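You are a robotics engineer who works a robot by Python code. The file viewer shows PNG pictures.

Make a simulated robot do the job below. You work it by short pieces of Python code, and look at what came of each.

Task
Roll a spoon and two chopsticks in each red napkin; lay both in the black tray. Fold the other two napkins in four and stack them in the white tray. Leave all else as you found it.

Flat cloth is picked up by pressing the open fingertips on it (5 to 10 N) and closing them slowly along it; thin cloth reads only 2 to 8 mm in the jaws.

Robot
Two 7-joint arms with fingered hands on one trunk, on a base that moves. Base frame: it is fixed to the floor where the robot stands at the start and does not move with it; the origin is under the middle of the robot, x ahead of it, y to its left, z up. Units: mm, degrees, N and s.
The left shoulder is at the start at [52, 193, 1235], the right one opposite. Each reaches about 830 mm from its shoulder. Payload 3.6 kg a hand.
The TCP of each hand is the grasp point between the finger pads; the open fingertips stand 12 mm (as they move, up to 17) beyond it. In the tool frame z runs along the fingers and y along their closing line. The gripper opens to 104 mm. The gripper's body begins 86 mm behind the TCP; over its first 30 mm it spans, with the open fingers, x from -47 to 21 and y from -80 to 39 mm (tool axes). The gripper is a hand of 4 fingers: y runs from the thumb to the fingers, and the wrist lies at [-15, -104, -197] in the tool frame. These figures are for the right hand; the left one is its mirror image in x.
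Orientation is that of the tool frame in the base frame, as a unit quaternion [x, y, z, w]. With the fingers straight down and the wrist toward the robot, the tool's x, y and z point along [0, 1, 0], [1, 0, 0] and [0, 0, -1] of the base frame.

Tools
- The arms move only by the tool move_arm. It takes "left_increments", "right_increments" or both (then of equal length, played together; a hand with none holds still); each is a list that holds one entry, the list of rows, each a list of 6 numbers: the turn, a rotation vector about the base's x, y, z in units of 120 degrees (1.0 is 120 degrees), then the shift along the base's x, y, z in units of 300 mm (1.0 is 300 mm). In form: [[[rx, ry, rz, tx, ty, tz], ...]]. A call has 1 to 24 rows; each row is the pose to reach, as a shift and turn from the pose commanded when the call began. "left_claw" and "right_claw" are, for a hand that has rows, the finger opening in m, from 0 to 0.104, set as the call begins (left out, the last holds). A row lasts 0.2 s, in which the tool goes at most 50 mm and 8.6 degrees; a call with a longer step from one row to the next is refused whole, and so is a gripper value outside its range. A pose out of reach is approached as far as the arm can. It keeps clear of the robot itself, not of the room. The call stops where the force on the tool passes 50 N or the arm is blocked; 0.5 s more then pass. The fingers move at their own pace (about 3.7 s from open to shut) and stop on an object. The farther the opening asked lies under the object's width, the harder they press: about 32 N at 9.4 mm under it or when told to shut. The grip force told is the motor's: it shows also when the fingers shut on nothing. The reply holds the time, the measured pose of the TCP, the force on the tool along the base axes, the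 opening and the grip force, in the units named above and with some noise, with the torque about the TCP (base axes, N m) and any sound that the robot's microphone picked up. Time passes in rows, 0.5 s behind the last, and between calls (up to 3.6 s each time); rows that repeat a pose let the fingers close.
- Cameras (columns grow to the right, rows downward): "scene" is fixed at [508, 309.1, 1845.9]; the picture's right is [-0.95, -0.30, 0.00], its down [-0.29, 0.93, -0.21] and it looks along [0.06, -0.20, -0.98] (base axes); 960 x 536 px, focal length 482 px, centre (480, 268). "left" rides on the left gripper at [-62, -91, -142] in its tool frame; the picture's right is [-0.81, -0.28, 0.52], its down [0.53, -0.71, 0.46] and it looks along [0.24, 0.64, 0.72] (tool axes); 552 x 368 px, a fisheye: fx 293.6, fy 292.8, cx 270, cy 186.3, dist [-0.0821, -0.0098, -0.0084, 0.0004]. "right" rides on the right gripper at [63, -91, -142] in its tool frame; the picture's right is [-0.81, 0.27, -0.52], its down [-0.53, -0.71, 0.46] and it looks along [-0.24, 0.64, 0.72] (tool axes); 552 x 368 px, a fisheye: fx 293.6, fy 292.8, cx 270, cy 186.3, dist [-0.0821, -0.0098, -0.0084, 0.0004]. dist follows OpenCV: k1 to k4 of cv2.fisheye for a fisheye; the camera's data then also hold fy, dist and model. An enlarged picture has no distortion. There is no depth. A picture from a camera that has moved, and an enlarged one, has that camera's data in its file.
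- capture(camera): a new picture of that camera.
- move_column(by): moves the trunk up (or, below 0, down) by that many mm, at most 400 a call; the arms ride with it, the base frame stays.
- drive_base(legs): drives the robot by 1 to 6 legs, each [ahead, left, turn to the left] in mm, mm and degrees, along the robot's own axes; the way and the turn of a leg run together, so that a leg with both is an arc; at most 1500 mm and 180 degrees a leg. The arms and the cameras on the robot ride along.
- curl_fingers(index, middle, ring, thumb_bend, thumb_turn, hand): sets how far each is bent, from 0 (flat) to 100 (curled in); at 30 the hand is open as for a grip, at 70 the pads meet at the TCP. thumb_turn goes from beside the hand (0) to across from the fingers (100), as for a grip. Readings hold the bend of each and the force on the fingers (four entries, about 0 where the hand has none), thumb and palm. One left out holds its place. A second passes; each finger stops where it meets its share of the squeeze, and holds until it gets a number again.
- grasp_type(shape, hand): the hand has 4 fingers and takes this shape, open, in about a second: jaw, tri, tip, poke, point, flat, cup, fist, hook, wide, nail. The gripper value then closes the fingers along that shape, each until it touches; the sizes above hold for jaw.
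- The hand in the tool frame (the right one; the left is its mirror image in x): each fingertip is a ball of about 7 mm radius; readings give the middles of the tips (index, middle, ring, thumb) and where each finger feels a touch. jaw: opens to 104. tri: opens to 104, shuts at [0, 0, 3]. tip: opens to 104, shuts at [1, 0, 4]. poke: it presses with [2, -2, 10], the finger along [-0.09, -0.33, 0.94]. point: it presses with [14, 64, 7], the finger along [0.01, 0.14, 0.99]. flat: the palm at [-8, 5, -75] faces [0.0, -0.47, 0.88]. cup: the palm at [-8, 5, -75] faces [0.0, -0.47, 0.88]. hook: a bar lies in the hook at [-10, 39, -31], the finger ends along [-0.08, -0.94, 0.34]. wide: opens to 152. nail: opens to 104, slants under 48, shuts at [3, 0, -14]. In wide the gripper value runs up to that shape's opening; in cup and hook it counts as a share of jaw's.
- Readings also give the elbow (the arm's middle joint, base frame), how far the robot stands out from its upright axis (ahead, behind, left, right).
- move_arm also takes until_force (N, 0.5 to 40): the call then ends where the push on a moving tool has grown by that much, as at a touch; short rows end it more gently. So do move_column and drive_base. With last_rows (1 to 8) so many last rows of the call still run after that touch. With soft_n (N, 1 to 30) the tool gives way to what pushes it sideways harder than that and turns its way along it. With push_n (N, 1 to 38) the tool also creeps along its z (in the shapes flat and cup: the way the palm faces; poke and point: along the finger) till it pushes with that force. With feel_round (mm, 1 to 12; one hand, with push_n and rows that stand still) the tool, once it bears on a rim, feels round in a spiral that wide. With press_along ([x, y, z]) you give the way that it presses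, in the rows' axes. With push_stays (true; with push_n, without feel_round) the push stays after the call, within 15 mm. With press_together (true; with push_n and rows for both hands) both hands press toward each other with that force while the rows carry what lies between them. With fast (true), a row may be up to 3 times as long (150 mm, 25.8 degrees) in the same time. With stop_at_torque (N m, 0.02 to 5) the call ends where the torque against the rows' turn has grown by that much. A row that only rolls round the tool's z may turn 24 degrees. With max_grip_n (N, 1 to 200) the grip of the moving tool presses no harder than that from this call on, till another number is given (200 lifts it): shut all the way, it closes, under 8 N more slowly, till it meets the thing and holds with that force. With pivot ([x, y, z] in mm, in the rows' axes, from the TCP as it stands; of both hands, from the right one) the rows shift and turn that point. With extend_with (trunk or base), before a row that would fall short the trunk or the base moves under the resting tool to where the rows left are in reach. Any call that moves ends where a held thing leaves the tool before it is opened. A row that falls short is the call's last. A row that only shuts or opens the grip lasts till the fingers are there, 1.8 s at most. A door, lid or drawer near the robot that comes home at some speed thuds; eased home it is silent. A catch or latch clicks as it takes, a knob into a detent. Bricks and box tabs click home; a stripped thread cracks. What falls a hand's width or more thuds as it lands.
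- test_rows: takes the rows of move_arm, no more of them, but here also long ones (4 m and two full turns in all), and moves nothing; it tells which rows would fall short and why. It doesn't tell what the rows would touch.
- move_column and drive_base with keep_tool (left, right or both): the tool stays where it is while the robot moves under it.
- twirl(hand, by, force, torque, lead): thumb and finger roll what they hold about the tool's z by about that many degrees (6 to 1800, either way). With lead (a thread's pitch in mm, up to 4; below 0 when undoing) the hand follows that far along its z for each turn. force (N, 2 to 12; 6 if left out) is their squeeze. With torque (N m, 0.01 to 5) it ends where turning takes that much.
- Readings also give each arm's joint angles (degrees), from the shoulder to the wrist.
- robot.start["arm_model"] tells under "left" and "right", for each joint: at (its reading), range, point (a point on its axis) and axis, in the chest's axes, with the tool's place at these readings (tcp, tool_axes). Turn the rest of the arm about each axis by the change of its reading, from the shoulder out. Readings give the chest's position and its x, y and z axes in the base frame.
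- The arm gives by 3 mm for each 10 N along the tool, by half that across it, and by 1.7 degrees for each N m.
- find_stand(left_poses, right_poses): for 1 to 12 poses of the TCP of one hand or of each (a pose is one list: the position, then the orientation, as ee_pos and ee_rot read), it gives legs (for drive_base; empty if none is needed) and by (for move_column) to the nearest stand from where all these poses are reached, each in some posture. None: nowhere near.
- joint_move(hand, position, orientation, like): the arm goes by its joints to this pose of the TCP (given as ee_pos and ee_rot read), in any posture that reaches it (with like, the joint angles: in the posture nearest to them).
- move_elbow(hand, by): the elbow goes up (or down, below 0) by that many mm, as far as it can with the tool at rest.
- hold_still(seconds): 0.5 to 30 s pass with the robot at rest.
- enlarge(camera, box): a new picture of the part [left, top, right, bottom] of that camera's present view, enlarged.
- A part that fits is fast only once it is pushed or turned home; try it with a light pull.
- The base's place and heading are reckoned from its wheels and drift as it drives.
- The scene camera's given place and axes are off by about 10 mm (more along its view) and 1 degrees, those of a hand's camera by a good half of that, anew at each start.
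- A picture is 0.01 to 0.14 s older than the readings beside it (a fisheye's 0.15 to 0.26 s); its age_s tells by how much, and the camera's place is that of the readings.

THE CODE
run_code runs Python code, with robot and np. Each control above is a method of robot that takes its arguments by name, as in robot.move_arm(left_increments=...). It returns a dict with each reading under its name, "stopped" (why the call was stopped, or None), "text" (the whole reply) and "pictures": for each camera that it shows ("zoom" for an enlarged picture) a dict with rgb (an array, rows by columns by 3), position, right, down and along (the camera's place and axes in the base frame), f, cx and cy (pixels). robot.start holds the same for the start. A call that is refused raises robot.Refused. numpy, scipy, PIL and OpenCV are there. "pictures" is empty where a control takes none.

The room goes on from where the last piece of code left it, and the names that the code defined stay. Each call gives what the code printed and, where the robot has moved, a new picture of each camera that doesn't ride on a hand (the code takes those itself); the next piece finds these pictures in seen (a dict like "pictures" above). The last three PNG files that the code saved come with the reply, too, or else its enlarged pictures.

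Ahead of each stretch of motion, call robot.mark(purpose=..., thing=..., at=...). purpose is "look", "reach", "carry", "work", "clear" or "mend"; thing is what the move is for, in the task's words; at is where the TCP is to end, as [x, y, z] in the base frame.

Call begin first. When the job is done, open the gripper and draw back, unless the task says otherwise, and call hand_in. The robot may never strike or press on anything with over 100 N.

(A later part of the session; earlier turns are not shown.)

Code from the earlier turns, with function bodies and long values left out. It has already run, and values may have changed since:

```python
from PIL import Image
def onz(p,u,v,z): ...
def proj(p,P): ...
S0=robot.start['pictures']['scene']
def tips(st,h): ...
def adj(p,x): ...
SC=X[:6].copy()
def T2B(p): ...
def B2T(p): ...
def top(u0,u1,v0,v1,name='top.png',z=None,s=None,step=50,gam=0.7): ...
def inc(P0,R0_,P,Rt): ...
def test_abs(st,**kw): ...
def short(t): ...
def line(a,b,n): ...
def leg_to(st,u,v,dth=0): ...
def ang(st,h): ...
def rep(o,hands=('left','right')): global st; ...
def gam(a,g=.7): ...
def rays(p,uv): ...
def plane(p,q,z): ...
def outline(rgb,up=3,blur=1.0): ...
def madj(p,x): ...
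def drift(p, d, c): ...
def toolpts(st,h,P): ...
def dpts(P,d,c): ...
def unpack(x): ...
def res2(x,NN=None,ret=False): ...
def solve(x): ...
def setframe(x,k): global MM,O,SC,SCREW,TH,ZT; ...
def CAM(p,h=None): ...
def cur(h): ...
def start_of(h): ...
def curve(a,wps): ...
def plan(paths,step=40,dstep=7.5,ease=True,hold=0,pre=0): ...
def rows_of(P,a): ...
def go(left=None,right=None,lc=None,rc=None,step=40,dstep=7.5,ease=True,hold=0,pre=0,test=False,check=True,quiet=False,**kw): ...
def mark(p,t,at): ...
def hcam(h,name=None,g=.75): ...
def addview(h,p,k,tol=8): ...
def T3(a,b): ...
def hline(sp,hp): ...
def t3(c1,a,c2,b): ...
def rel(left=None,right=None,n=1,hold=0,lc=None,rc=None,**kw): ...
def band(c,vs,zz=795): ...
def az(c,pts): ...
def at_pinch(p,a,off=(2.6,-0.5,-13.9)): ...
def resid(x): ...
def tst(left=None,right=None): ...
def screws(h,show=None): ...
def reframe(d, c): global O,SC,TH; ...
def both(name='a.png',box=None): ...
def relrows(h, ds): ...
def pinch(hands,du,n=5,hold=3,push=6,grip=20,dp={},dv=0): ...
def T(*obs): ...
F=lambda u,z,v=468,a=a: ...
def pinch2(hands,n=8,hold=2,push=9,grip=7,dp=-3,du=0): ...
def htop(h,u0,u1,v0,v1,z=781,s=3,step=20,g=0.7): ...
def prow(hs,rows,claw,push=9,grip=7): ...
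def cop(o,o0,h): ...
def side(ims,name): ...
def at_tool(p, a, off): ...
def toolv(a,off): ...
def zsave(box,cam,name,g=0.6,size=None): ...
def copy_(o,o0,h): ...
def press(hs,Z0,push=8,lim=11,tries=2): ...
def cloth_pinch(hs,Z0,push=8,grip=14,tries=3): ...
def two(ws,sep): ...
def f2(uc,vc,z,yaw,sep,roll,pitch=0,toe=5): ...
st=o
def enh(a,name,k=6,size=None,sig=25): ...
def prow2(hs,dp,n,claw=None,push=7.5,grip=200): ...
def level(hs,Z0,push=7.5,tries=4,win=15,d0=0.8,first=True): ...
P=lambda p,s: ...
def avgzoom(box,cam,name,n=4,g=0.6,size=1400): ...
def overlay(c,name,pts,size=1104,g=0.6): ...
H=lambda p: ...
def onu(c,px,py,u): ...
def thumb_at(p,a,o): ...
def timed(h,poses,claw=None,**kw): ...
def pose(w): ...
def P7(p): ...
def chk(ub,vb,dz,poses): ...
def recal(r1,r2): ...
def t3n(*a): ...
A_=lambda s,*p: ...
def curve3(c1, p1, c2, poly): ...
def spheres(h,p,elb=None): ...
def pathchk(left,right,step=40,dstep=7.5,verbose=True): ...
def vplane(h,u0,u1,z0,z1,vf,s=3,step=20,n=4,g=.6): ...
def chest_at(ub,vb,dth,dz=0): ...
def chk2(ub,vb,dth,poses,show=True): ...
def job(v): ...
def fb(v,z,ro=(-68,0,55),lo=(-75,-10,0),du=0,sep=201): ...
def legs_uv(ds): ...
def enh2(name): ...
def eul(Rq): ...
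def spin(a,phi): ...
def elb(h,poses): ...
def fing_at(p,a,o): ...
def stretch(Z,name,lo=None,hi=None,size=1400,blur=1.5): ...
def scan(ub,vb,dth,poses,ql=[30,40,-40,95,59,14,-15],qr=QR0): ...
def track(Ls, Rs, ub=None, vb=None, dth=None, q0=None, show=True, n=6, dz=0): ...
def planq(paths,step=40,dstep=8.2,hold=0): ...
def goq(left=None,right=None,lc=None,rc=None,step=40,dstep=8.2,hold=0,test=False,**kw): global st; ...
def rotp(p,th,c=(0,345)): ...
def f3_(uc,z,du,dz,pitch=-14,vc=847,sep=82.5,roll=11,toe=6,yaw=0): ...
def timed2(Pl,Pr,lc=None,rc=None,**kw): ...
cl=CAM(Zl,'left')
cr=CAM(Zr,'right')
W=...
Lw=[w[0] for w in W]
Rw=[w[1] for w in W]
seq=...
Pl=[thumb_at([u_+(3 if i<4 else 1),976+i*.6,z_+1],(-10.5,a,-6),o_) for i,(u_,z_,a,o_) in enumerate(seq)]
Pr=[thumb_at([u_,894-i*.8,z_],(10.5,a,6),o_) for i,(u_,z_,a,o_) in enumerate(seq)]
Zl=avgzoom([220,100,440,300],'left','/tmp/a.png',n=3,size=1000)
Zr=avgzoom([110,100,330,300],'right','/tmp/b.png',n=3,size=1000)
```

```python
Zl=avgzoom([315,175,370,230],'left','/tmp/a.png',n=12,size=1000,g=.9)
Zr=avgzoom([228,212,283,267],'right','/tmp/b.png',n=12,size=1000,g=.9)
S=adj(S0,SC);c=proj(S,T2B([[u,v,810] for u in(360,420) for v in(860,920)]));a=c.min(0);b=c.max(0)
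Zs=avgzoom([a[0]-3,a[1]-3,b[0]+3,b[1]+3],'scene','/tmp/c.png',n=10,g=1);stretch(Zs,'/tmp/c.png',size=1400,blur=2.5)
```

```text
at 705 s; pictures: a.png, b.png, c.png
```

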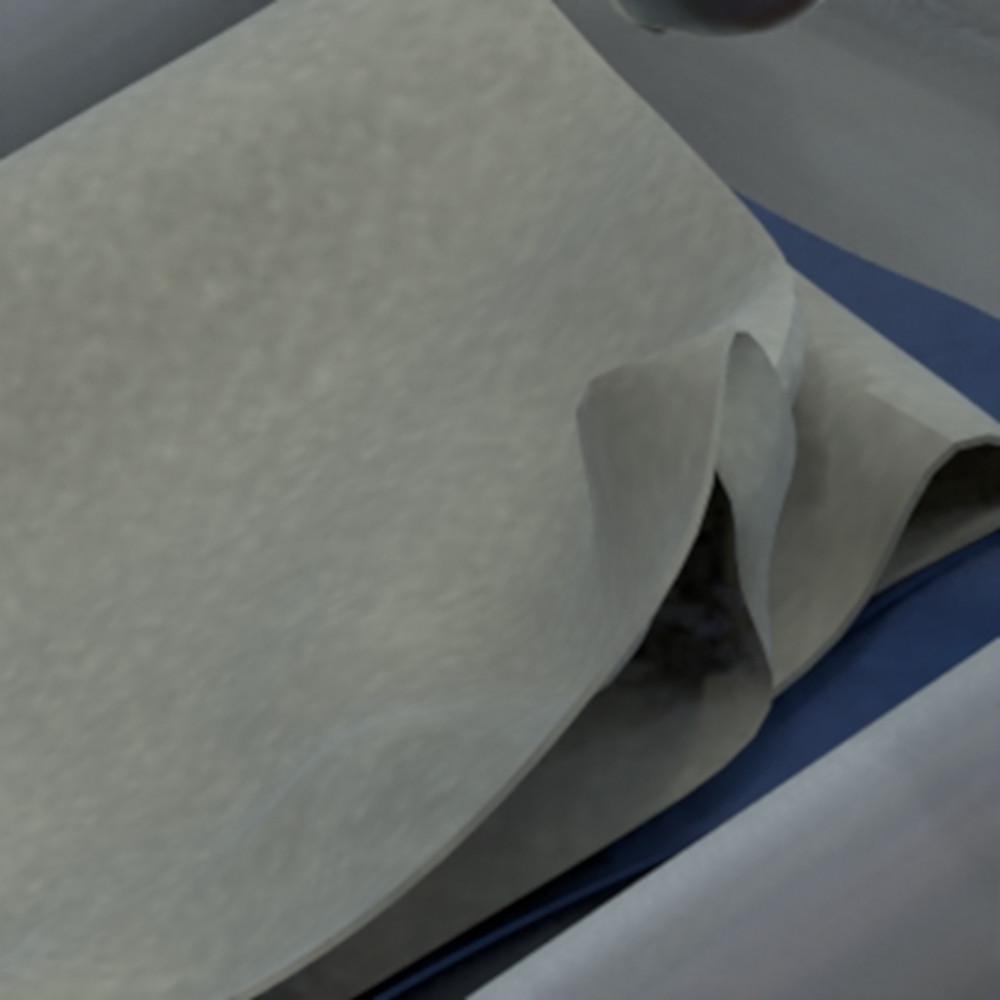

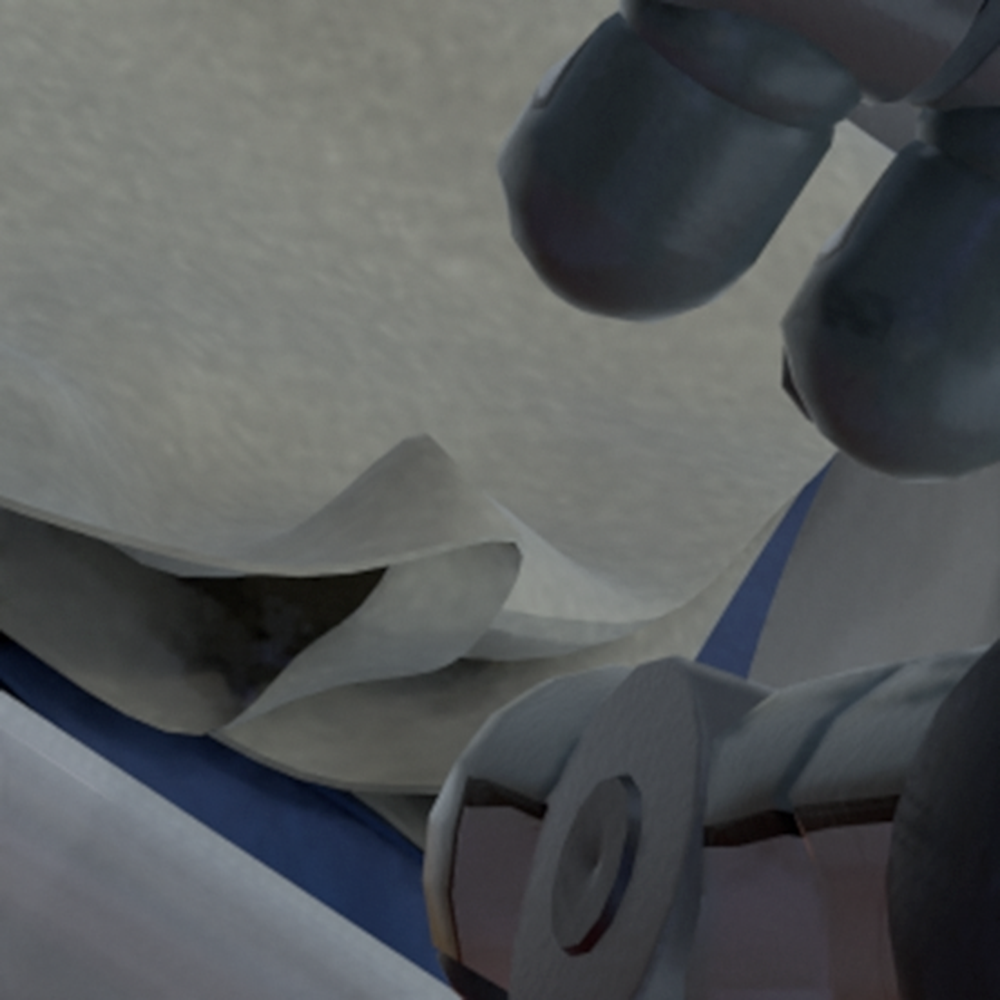

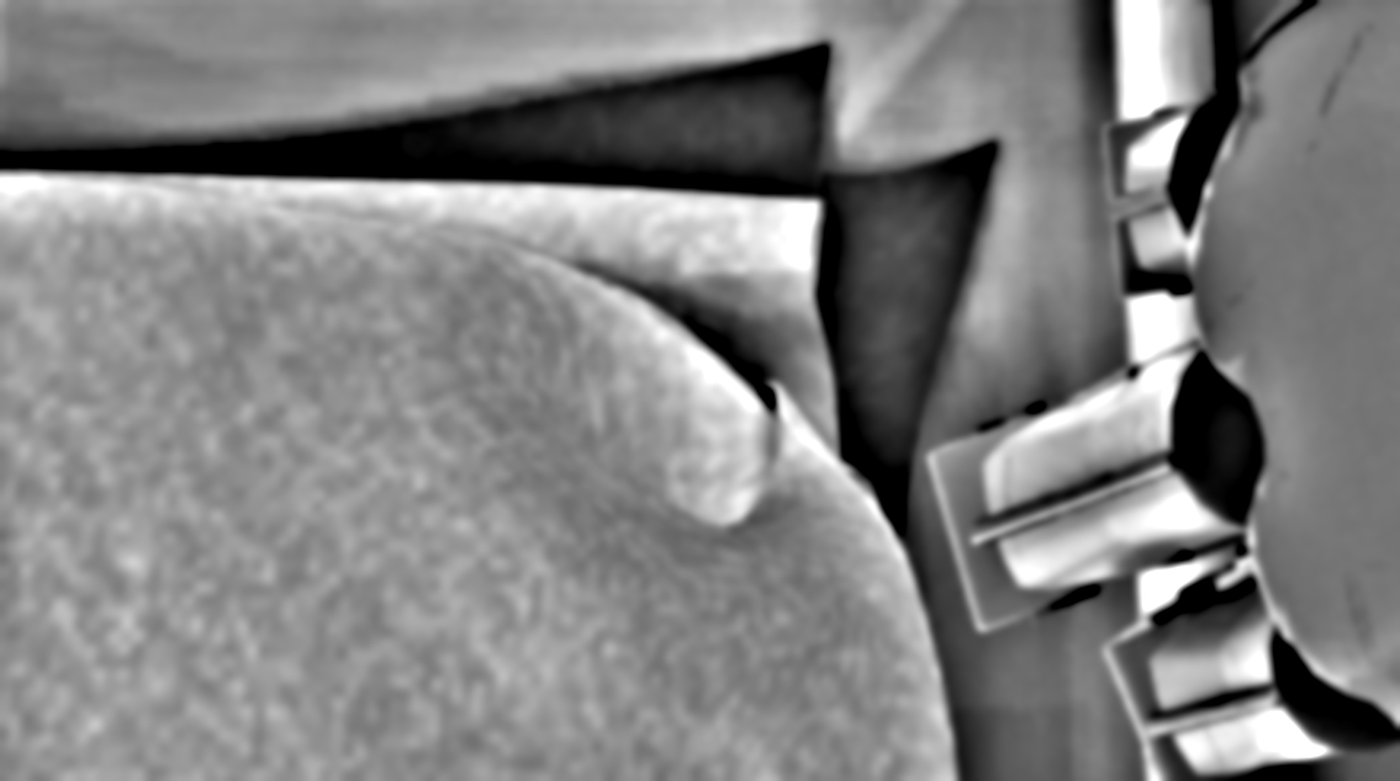

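```python
cl=CAM(Zl,'left');cr=CAM(Zr,'right')
print(t3(cl,A_(.552,590,382),cr,A_(.552,420,436)),t3(cl,A_(.552,742,333),cr,A_(.552,515,545)),t3(cl,A_(.552,768,725),cr,A_(.552,212,735)))
top(330,600,180,820,'/tmp/c.png',z=795,step=50)
Zl=avgzoom([330,90,470,200],'left','/tmp/a.png',n=6,size=1000)
Image.fromarray(robot.start['pictures']['scene']['rgb']).save('/tmp/b.png')
```

```text
(array([387.8, 896.9, 815.1]), [0.2, 0.2]) (array([381.1, 886.6, 815.9]), [0.1, 0.1]) (array([388.6, 897.1, 778.4]), [0.8, 0.8])
at 705 s; pictures: c.png, a.png, b.png
```

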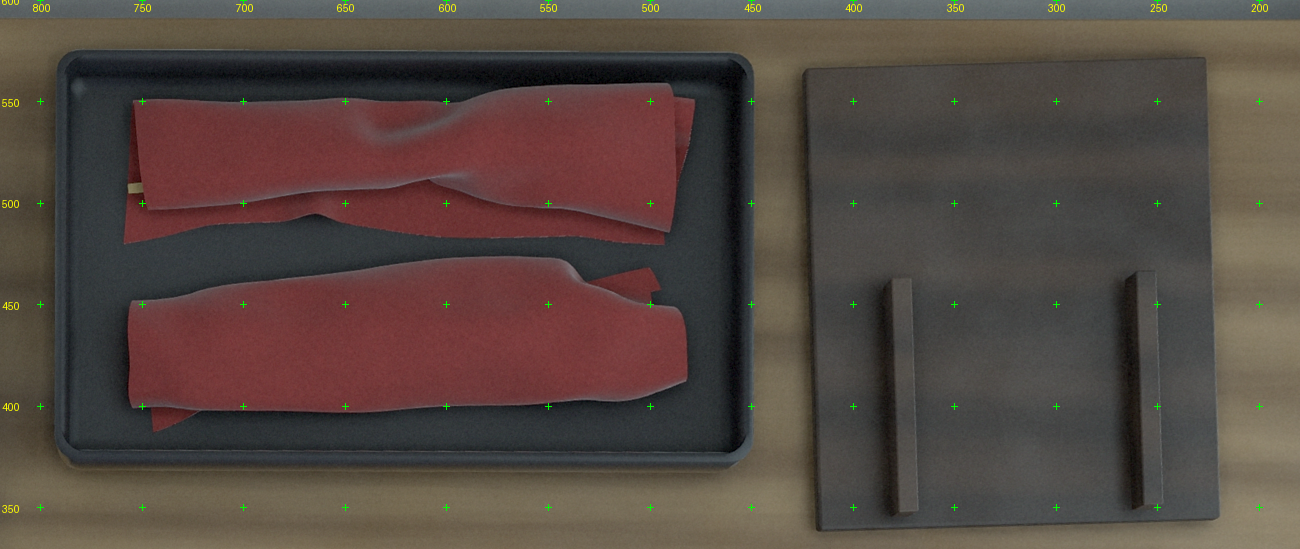

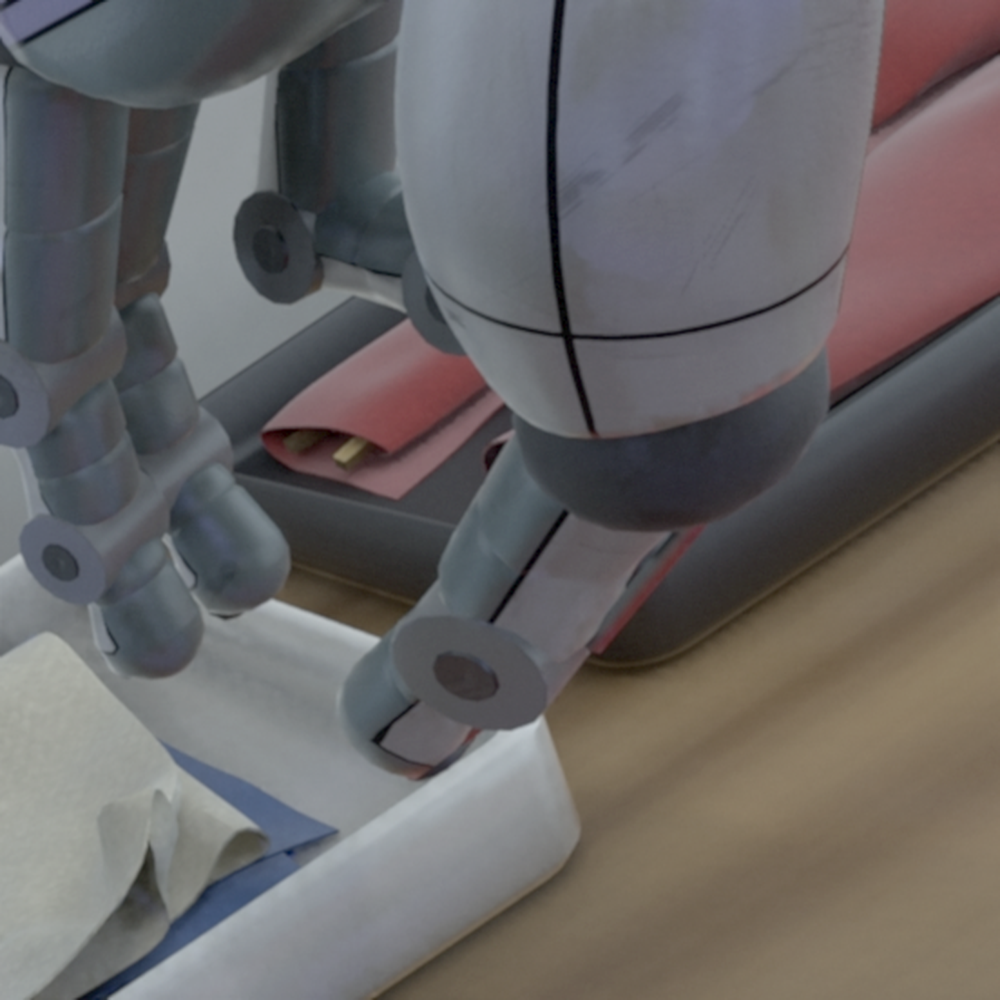

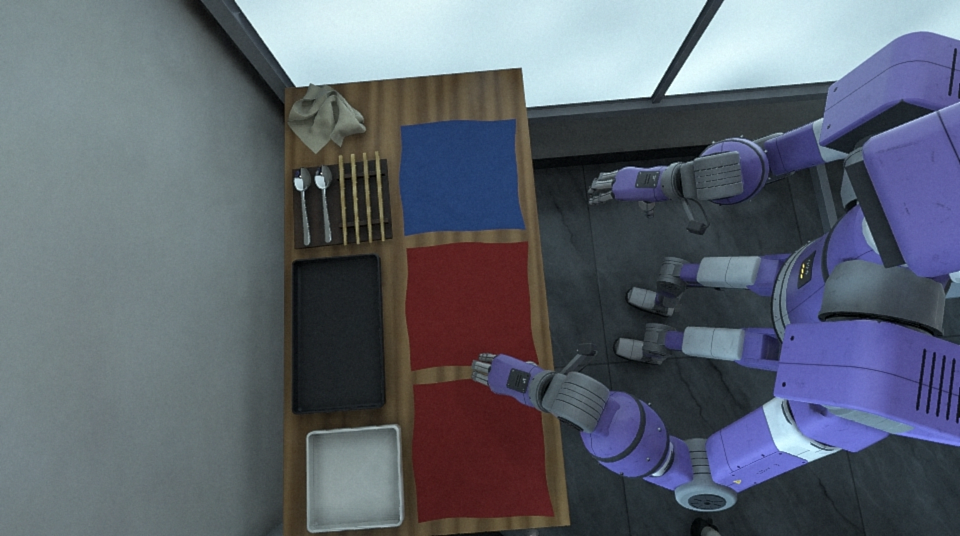

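```python
Lw=[[240,995,920,-8,-26,-4],[190,1010,955,-6,-28,-3]];Rw=[[240,850,920,9,-26,4],[190,790,955,8,-28,3]]
mark('clear','hands back from the trays',[190,900,955])
goq(left=Lw,right=Rw,lc=90,rc=90,step=18,hold=2)
top(320,600,180,1050,'/tmp/c.png',z=797,step=50)
```

```text
NOT MOVED left hand would fall short: row 11, 12, 13 (row 11: joint 4 at its end (1 is at the shoulder); short by 6.0 mm and 0.0 degrees; the last pose is in reach with the trunk moved by 50.0 mm; with extend_with the robot looks for a place from which the rows are in reach)
left fingertips at the last pose, as now bent (base frame): [[485.0, 577.0, 960.0], [481.0, 595.0, 959.0], [431.0, 602.0, 999.0], [455.0, 579.0, 945.0]]
right fingertips at the last pose, as now bent (base frame): [[552.0, 391.0, 960.0], [562.0, 376.0, 959.0], [528.0, 336.0, 999.0], [531.0, 370.0, 945.0]]
Traceback (most recent call last):
  File "code369", line 3, in <module>
    goq(left=Lw,right=Rw,lc=90,rc=90,step=18,hold=2)
    ~~~^^^^^^^^^^^^^^^^^^^^^^^^^^^^^^^^^^^^^^^^^^^^^
  File "code332", line 21, in goq
    if 'every row is in reach' not in t: print('NOT MOVED',t);raise RuntimeError('reach')
                                                              ^^^^^^^^^^^^^^^^^^^^^^^^^^^
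RuntimeError: reach
at 705 s; pictures: scene
```

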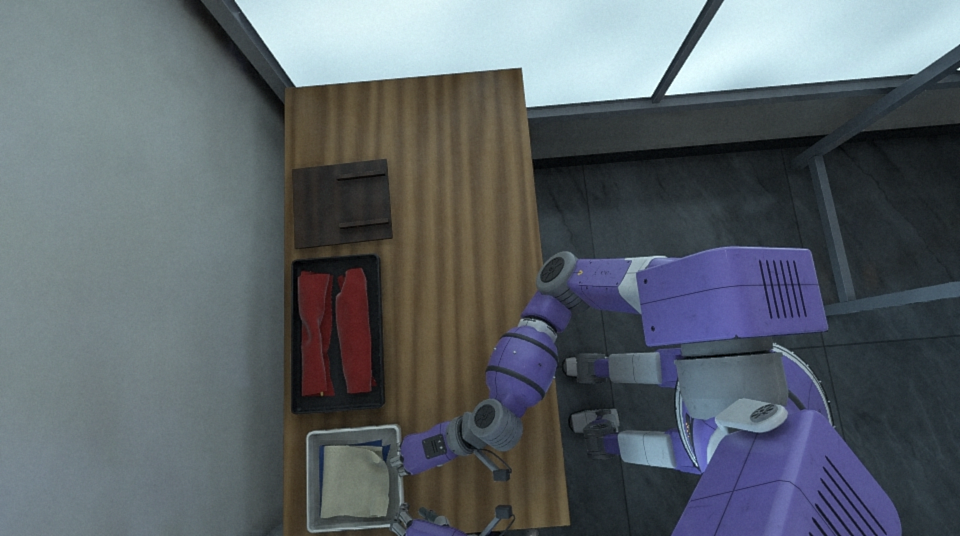

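```python
Lw=[[245,990,908,-9,-27,-4],[200,998,925,-8,-30,-3]];Rw=[[245,855,908,9,-27,4],[200,805,925,8,-30,3]]
mark('clear','hands back from the trays',[200,900,925])
goq(left=Lw,right=Rw,lc=75,rc=75,step=14,hold=1)
top(320,600,180,1050,'/tmp/c.png',z=797,step=50)
```

```text
t 708.3 stopped: None base [-221.3  848.2] 0.1
  left [200.3 998.2 925.3] [ -8.  -29.9  -2.7] F [ 0.  -0.2 -0.5] open 74.9 grip 0.0 ff [0.0, 0.0, 0.0, 0.0, 0.1, 0.0] q [  7.  37. -19. 139.  -8. -50.  41.]
  right [199.8 805.  925.6] [  7.7 -29.8   3.3] F [ 0.2 -0.2 -0.1] open 74.2 grip 0.1 ff [0.0, 0.0, 0.1, 0.0, 0.0, 0.1] q [ 32.  35. -54. 135. -25. -70.  61.]
  > left joints allow a turn about the tool's z of: [60.0, -40.0]
  > right joints allow a turn about the tool's z of: [90.0, -320.0]
  > stops so far: 1
at 708 s; pictures: scene, c.png
```

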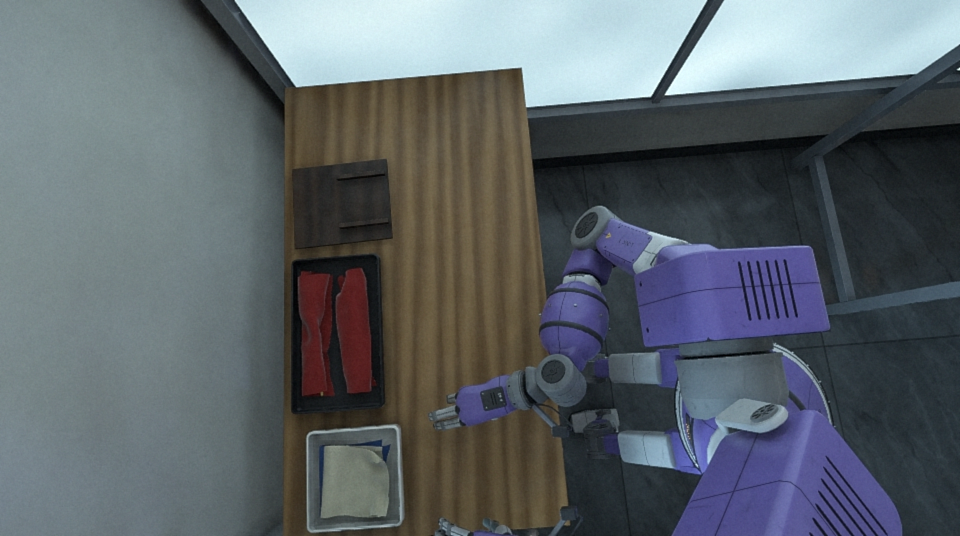

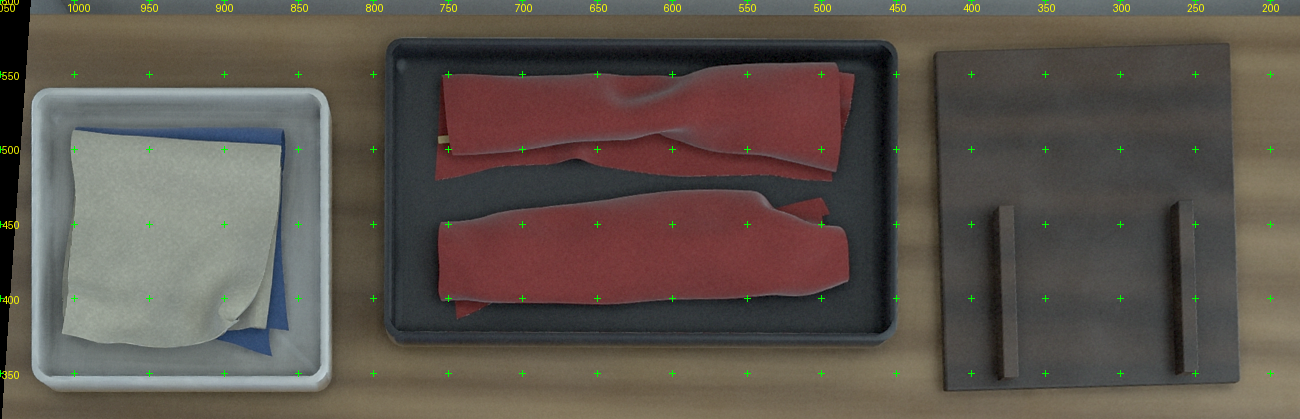

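Request:
hand_in()

```text
Handed in.
```

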